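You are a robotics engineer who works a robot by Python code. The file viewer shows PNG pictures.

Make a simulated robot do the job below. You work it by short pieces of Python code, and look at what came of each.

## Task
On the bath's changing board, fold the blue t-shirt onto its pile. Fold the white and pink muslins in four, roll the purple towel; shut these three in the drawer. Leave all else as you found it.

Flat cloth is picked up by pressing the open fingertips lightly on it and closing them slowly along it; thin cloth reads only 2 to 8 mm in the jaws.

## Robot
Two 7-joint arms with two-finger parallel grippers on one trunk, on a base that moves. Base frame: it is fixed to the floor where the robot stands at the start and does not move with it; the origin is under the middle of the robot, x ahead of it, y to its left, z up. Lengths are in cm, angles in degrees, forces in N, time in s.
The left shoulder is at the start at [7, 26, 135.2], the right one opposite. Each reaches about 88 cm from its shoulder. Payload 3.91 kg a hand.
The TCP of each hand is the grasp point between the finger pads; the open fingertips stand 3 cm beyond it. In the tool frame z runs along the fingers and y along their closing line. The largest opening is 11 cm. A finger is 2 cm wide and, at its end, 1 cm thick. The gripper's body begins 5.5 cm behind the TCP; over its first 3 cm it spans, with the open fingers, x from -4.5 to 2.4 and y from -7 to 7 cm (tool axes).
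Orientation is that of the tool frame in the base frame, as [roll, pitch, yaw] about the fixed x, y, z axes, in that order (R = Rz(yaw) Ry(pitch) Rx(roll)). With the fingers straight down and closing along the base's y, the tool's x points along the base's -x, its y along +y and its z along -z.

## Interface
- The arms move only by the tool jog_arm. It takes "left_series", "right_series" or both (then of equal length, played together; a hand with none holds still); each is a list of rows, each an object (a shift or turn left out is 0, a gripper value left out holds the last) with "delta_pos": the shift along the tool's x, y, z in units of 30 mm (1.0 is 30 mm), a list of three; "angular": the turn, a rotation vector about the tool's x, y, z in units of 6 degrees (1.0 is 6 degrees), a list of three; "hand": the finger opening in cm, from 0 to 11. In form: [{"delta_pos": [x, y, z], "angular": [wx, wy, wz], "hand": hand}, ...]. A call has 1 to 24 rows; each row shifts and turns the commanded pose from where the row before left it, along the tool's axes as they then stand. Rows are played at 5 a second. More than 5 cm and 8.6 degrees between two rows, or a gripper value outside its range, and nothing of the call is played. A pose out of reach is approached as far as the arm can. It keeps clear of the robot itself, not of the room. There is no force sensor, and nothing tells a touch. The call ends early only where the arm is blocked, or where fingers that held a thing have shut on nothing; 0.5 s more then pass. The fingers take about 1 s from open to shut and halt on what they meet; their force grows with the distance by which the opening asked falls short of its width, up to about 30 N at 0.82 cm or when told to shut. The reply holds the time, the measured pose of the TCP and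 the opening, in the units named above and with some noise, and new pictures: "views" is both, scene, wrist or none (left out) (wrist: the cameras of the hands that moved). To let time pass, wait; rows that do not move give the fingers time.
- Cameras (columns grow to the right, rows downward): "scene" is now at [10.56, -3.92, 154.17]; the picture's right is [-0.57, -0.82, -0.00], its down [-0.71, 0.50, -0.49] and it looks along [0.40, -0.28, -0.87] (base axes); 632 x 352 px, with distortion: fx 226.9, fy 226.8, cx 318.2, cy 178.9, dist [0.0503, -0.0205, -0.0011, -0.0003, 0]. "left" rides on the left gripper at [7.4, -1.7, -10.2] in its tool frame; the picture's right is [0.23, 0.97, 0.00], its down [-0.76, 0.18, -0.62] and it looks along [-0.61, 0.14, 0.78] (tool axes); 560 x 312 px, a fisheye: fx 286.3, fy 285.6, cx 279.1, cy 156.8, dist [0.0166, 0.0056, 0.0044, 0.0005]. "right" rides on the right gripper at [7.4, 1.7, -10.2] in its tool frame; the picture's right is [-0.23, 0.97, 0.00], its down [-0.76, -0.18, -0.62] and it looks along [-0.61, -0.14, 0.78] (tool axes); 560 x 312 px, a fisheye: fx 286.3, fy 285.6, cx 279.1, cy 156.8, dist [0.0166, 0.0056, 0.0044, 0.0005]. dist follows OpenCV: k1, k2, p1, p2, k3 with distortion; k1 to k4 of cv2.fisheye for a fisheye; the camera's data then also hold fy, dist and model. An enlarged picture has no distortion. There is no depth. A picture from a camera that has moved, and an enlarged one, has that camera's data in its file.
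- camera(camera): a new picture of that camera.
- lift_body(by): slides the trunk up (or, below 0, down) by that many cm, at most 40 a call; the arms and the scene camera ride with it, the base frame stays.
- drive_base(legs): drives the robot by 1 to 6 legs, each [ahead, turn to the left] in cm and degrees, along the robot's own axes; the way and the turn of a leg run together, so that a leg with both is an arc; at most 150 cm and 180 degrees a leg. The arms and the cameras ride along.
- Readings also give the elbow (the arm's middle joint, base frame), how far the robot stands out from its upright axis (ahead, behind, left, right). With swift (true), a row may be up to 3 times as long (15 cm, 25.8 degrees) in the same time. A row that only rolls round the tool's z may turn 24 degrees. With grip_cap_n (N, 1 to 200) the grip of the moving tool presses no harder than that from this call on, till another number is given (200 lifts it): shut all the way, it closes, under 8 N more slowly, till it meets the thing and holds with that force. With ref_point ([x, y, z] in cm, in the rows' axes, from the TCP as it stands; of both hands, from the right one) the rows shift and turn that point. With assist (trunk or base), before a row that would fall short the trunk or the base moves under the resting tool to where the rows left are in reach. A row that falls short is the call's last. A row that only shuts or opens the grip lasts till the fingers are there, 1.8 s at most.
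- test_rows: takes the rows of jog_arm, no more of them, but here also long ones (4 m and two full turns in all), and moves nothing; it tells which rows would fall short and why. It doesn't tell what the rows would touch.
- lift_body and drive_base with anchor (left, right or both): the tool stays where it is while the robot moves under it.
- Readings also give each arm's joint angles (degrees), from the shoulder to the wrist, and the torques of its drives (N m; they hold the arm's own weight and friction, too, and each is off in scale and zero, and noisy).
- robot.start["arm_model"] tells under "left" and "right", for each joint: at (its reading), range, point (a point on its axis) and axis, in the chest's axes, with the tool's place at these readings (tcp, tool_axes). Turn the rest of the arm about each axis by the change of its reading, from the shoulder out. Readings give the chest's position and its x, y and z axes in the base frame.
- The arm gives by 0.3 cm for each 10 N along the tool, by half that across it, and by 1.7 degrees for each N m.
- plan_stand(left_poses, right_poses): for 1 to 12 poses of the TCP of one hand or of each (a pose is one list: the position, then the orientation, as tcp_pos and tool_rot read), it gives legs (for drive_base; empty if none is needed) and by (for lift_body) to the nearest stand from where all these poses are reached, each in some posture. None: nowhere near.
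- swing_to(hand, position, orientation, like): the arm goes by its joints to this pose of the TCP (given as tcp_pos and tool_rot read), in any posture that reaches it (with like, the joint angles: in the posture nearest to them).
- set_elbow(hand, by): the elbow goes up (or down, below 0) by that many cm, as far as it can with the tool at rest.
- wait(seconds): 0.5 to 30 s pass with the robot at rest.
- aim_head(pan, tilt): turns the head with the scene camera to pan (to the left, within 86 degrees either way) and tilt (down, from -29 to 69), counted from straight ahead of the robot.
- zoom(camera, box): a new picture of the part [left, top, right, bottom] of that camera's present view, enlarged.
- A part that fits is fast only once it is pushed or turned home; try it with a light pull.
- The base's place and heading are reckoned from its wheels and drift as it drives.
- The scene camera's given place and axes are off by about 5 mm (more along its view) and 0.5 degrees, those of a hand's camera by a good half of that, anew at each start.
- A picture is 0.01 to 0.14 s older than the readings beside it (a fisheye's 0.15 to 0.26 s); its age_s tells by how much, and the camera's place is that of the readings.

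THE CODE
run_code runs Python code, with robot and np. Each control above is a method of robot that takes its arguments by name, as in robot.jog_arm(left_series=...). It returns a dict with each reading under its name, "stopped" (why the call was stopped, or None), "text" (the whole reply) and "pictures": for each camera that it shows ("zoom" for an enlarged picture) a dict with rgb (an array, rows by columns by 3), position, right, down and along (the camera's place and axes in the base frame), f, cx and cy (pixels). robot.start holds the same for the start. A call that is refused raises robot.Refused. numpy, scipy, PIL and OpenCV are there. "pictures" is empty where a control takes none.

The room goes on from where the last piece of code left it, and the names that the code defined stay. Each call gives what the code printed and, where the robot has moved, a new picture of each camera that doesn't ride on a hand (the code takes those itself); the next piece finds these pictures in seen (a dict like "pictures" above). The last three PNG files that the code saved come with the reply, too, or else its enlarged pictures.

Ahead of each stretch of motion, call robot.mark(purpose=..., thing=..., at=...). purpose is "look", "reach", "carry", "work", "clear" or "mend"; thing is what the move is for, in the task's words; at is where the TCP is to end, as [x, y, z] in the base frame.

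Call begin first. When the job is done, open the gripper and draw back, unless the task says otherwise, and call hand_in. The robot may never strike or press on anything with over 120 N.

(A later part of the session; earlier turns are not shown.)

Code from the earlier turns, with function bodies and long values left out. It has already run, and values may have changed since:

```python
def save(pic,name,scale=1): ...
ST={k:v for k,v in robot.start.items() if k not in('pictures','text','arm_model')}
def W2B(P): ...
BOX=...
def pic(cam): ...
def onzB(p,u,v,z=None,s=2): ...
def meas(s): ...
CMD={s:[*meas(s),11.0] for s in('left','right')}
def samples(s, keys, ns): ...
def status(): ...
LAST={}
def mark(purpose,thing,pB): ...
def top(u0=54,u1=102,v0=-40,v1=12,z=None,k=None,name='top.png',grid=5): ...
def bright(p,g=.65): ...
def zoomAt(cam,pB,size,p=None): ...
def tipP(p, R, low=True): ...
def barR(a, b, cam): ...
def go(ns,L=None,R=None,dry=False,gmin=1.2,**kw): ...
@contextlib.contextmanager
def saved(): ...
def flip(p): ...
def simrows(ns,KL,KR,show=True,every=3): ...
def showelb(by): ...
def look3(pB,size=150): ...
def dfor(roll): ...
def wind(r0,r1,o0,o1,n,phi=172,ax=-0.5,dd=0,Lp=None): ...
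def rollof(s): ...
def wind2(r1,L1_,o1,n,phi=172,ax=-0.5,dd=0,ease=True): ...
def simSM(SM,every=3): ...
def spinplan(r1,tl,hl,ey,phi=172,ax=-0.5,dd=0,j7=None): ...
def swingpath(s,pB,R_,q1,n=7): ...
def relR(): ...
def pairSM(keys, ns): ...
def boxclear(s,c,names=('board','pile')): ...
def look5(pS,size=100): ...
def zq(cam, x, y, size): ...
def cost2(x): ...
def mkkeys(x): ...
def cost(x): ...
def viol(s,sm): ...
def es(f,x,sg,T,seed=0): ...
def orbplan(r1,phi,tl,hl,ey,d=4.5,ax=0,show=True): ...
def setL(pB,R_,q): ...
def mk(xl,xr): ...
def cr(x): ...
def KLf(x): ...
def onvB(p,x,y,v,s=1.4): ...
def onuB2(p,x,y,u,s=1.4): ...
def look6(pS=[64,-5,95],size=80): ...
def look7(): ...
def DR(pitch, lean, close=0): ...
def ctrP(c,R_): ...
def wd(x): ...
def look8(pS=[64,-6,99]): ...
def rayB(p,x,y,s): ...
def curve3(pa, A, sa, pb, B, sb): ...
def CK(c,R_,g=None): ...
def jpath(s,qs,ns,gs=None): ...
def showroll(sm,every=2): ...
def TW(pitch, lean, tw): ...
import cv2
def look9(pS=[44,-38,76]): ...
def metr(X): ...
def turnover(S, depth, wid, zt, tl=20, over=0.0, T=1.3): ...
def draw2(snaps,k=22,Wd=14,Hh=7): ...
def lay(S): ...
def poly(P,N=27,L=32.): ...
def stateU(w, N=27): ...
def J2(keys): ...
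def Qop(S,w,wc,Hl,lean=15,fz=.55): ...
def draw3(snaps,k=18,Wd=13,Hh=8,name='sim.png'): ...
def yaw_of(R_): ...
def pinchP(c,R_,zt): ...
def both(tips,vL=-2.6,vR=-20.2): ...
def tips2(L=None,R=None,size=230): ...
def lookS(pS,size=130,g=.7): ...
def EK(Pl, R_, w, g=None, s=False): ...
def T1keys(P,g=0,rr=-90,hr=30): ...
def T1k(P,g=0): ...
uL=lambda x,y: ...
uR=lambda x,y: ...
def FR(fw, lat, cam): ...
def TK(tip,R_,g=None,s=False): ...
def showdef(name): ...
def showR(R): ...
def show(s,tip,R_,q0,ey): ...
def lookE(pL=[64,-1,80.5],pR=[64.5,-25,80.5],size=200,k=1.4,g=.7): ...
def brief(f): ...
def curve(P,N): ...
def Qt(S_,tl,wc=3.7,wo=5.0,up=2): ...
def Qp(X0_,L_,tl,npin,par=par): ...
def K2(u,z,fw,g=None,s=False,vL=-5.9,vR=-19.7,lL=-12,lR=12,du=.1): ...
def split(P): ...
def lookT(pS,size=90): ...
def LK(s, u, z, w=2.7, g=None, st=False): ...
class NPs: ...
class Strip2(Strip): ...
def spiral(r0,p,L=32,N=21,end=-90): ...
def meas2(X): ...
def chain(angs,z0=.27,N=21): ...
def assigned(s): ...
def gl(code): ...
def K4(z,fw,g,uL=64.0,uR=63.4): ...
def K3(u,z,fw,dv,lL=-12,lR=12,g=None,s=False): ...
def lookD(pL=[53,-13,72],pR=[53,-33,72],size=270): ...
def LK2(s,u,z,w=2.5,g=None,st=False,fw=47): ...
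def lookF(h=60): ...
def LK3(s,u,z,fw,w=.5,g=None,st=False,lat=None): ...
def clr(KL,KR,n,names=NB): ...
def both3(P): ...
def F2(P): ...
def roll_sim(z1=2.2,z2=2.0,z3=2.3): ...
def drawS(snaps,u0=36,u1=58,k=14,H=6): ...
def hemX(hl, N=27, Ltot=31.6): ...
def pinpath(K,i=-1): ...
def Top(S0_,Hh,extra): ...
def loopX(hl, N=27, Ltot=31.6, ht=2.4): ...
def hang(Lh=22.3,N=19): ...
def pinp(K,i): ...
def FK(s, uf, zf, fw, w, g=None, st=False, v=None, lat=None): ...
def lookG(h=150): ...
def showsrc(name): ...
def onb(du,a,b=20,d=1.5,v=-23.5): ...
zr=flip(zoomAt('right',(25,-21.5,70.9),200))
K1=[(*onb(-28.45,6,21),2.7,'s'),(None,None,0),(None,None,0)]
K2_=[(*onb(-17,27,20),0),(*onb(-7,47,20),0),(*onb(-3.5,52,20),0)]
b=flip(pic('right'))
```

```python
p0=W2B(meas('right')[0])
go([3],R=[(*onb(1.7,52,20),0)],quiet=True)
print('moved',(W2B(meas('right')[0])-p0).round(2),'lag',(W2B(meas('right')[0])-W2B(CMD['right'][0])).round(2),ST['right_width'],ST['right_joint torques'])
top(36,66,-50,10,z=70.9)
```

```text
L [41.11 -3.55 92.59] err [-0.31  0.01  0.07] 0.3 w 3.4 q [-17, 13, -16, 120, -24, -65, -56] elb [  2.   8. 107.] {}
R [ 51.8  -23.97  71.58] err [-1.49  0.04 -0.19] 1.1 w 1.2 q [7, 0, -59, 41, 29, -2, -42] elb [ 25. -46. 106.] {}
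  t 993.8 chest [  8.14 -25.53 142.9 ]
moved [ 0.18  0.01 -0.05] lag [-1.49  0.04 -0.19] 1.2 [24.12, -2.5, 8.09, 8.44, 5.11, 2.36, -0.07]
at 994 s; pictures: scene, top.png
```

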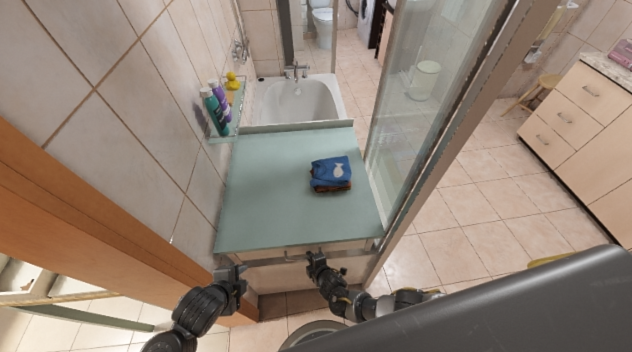

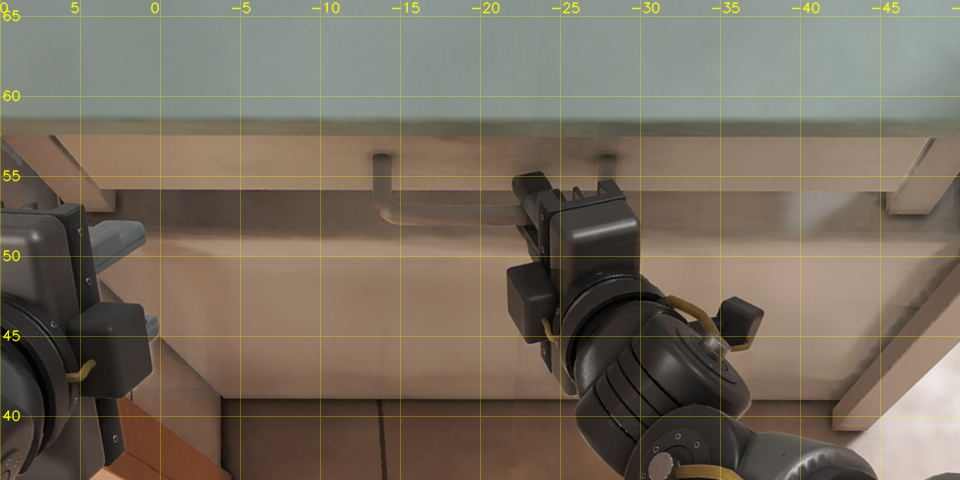

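```python
R1=barR(52,20,-1)
KR=[(*onb(.2,52,20),2.7,'s'),(*onb(.1,52,20,-4),2.7),(tipP([41,-28.5,81],barR(40,18,-1),False),barR(40,18,-1),4),(tipP([38,-33,90],barR(32,15,-1),False),barR(32,15,-1),6)]
n=[4,4,4,5]
with saved(): simrows(n,None,KR,every=4)
print([round(float(boxclear('right',c,['board','post'])),1) for c in samples('right',KR,n)])
mark('clear','drawer',KR[-1][0])
go(n,R=KR,quiet=True,grip_cap_n=200)
top(40,125,-60,16,z=80)
z=zoomAt('scene',[84,-35,86],80);LAST['s']=z;save(bright(z,.8),'tw.png',1.6)
z=zoomAt('scene',[55,-21,72],190);save(bright(z,.7),'ea.png',1.8)
```

```text
3 L R[7, -1, -59, 41, 30, -2, -42] m3 el[25, -46, 106] d33.2 ax29.3 gap8.0 arm22.4
   7 L R[0, 8, -62, 62, 35, -11, -48] m9 el[21, -52, 105] d30.8 ax24.7 gap8.0 arm22.5
  11 L R[-11, 19, -63, 99, 41, -36, -59] m16 el[15, -61, 107] d28.0 ax14.1 gap8.0 arm21.7
  15 L R[-17, 22, -61, 122, 55, -54, -79] m18 el[13, -63, 108] d29.5 ax6.7 gap8.0 arm24.5
  16 L R[-18, 22, -60, 125, 59, -56, -84] m18 el[12, -63, 108] d29.9 ax5.7 gap8.0 arm25.0
   {'left': (0.0, {}), 'right': (0.0, {'board': (2.7, 14)})} steps [(0.0, 0.0), (3.5, 4.0)]
[1.3, 1.8, 2.3, 2.5, 2.7, 2.8, 3.0, 3.9, 5.0, 7.4, 9.9, 11.6, 12.9, 14.3, 15.9, 17.1, 18.0]
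L [41.36 -3.48 92.47] err [-0.06  0.08 -0.05] 0.2 w 3.4 q [-17, 13, -16, 120, -24, -65, -56] elb [  2.   8. 107.] {}
R [ 36.44 -33.74  92.41] err [-0.02  0.03 -0.05] 0.3 w 5.98 q [-18, 21, -60, 125, 58, -55, -84] elb [ 12. -63. 108.] {}
  t 997.7 chest [  8.52 -25.48 142.85]
at 998 s; pictures: scene, top.png, tw.png, ea.png
```

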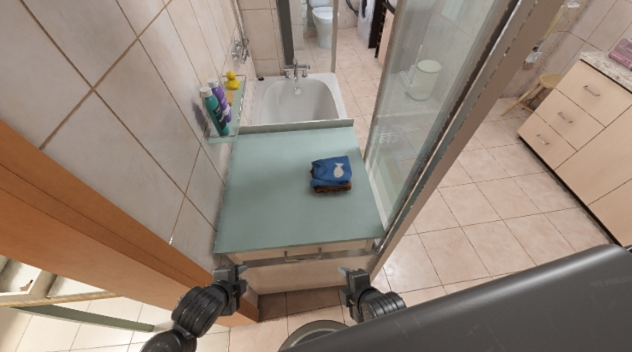

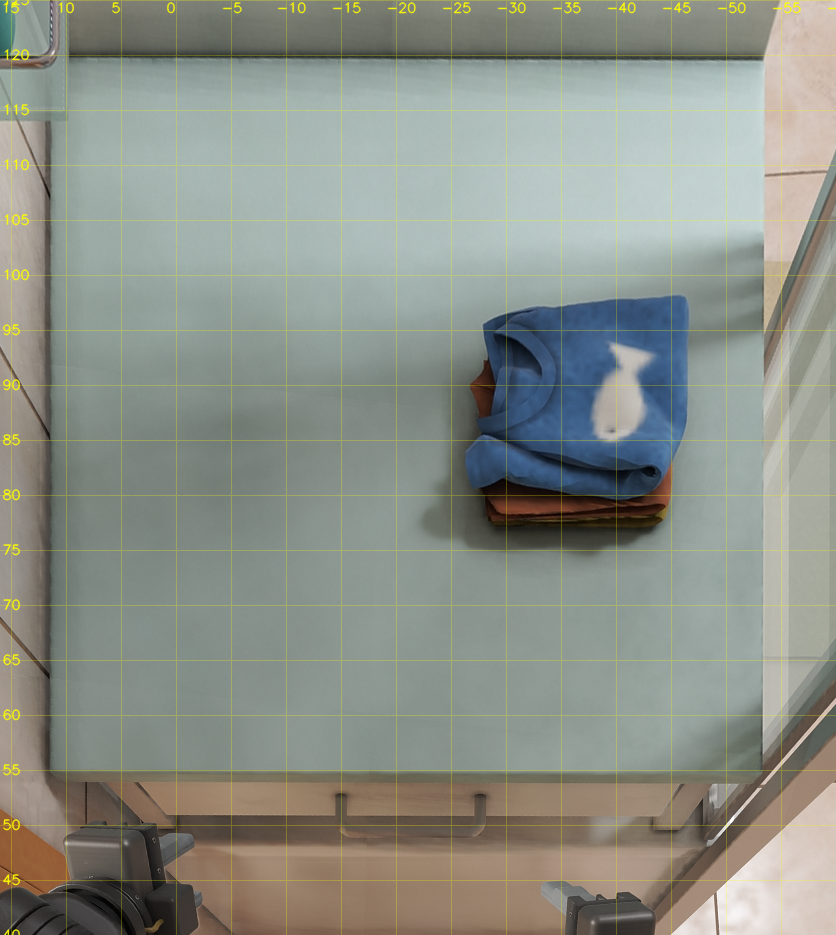

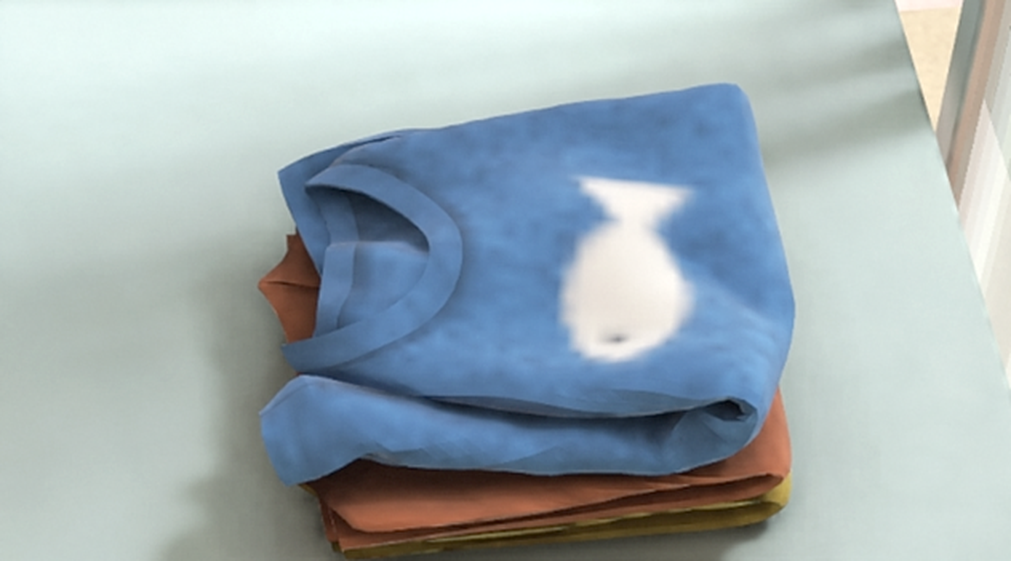

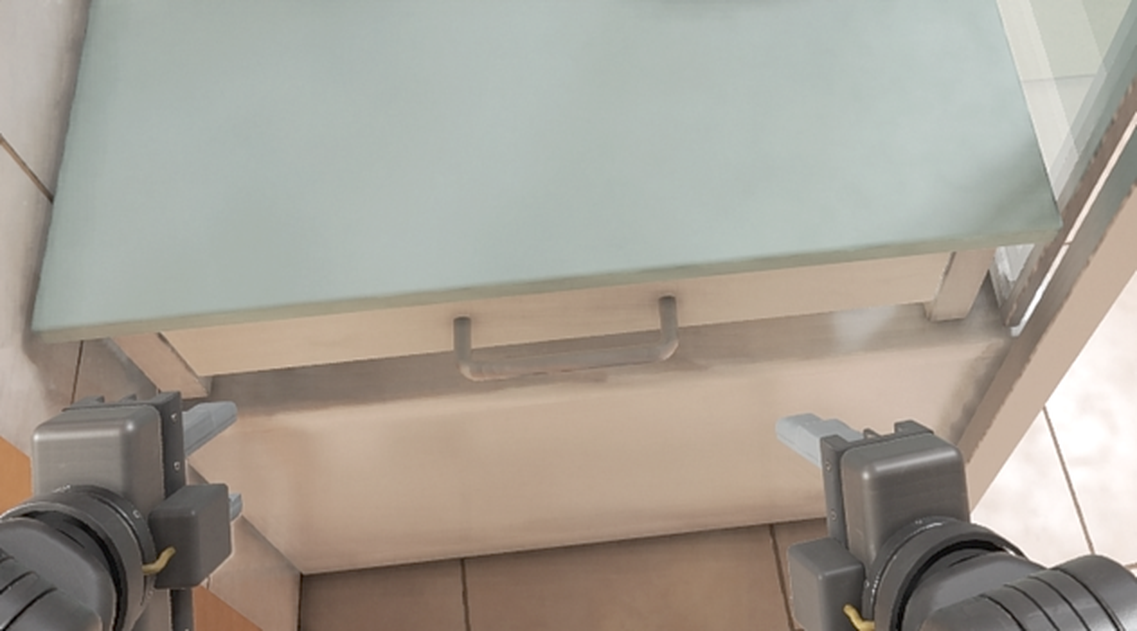

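```python
p0=robot.start['pictures']['scene'];p1=robot.camera(camera='scene')['pictures']['scene']
from PIL import Image
Image.fromarray(np.vstack([cv2.resize(p['rgb'],None,fx=2,fy=2,interpolation=cv2.INTER_CUBIC) for p in(p0,p1)])).save('cmp.png')
print([onzB(z,x,y,70.9,1.8).round(1).tolist() for x,y in[(500,367),(640,353)]])
status()
```

```text
[[52.7, -16.4, 70.9], [52.6, -25.8, 70.9]]
L [41.36 -3.48 92.47] err [-0.06  0.08 -0.05] 0.2 w 3.4 q [-17, 13, -16, 120, -24, -65, -56] elb [  2.   8. 107.] {}
R [ 36.44 -33.74  92.41] err [-0.02  0.03 -0.05] 0.3 w 5.98 q [-18, 21, -60, 125, 58, -55, -84] elb [ 12. -63. 108.] {}
  t 997.7 chest [  8.52 -25.48 142.85]
at 998 s; pictures: cmp.png
```

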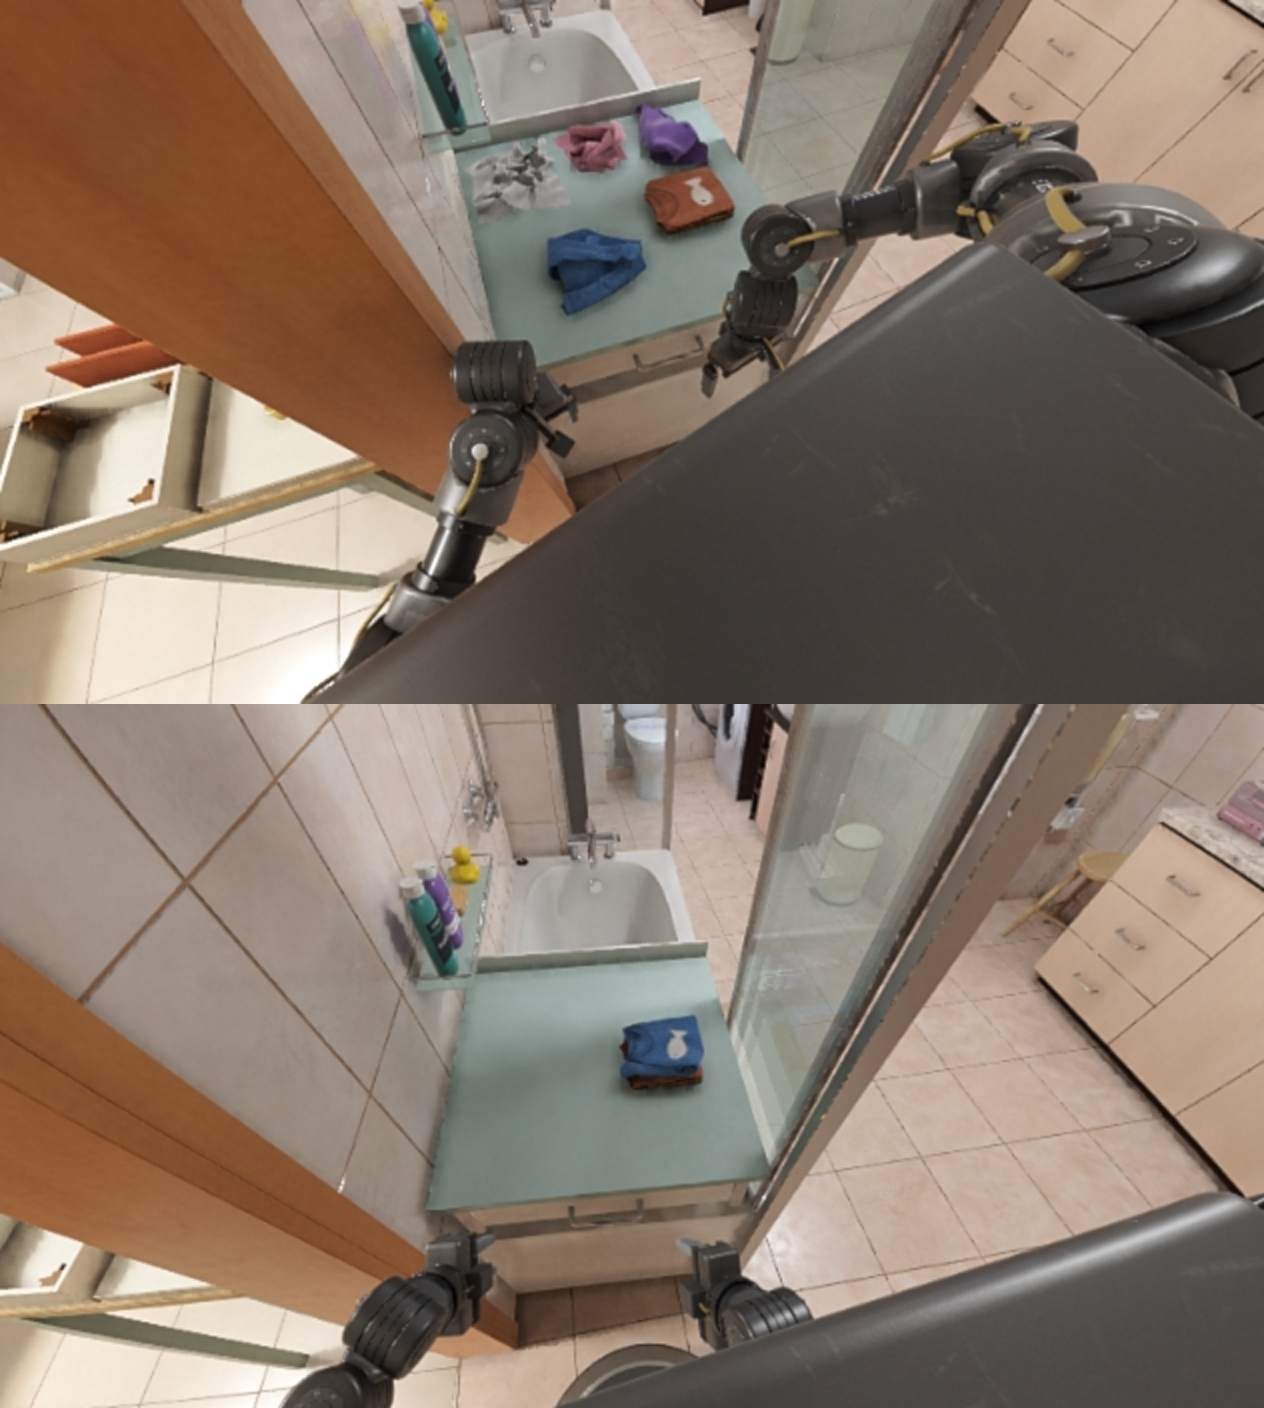

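Request:
hand_in()

```text
Handed in.
```

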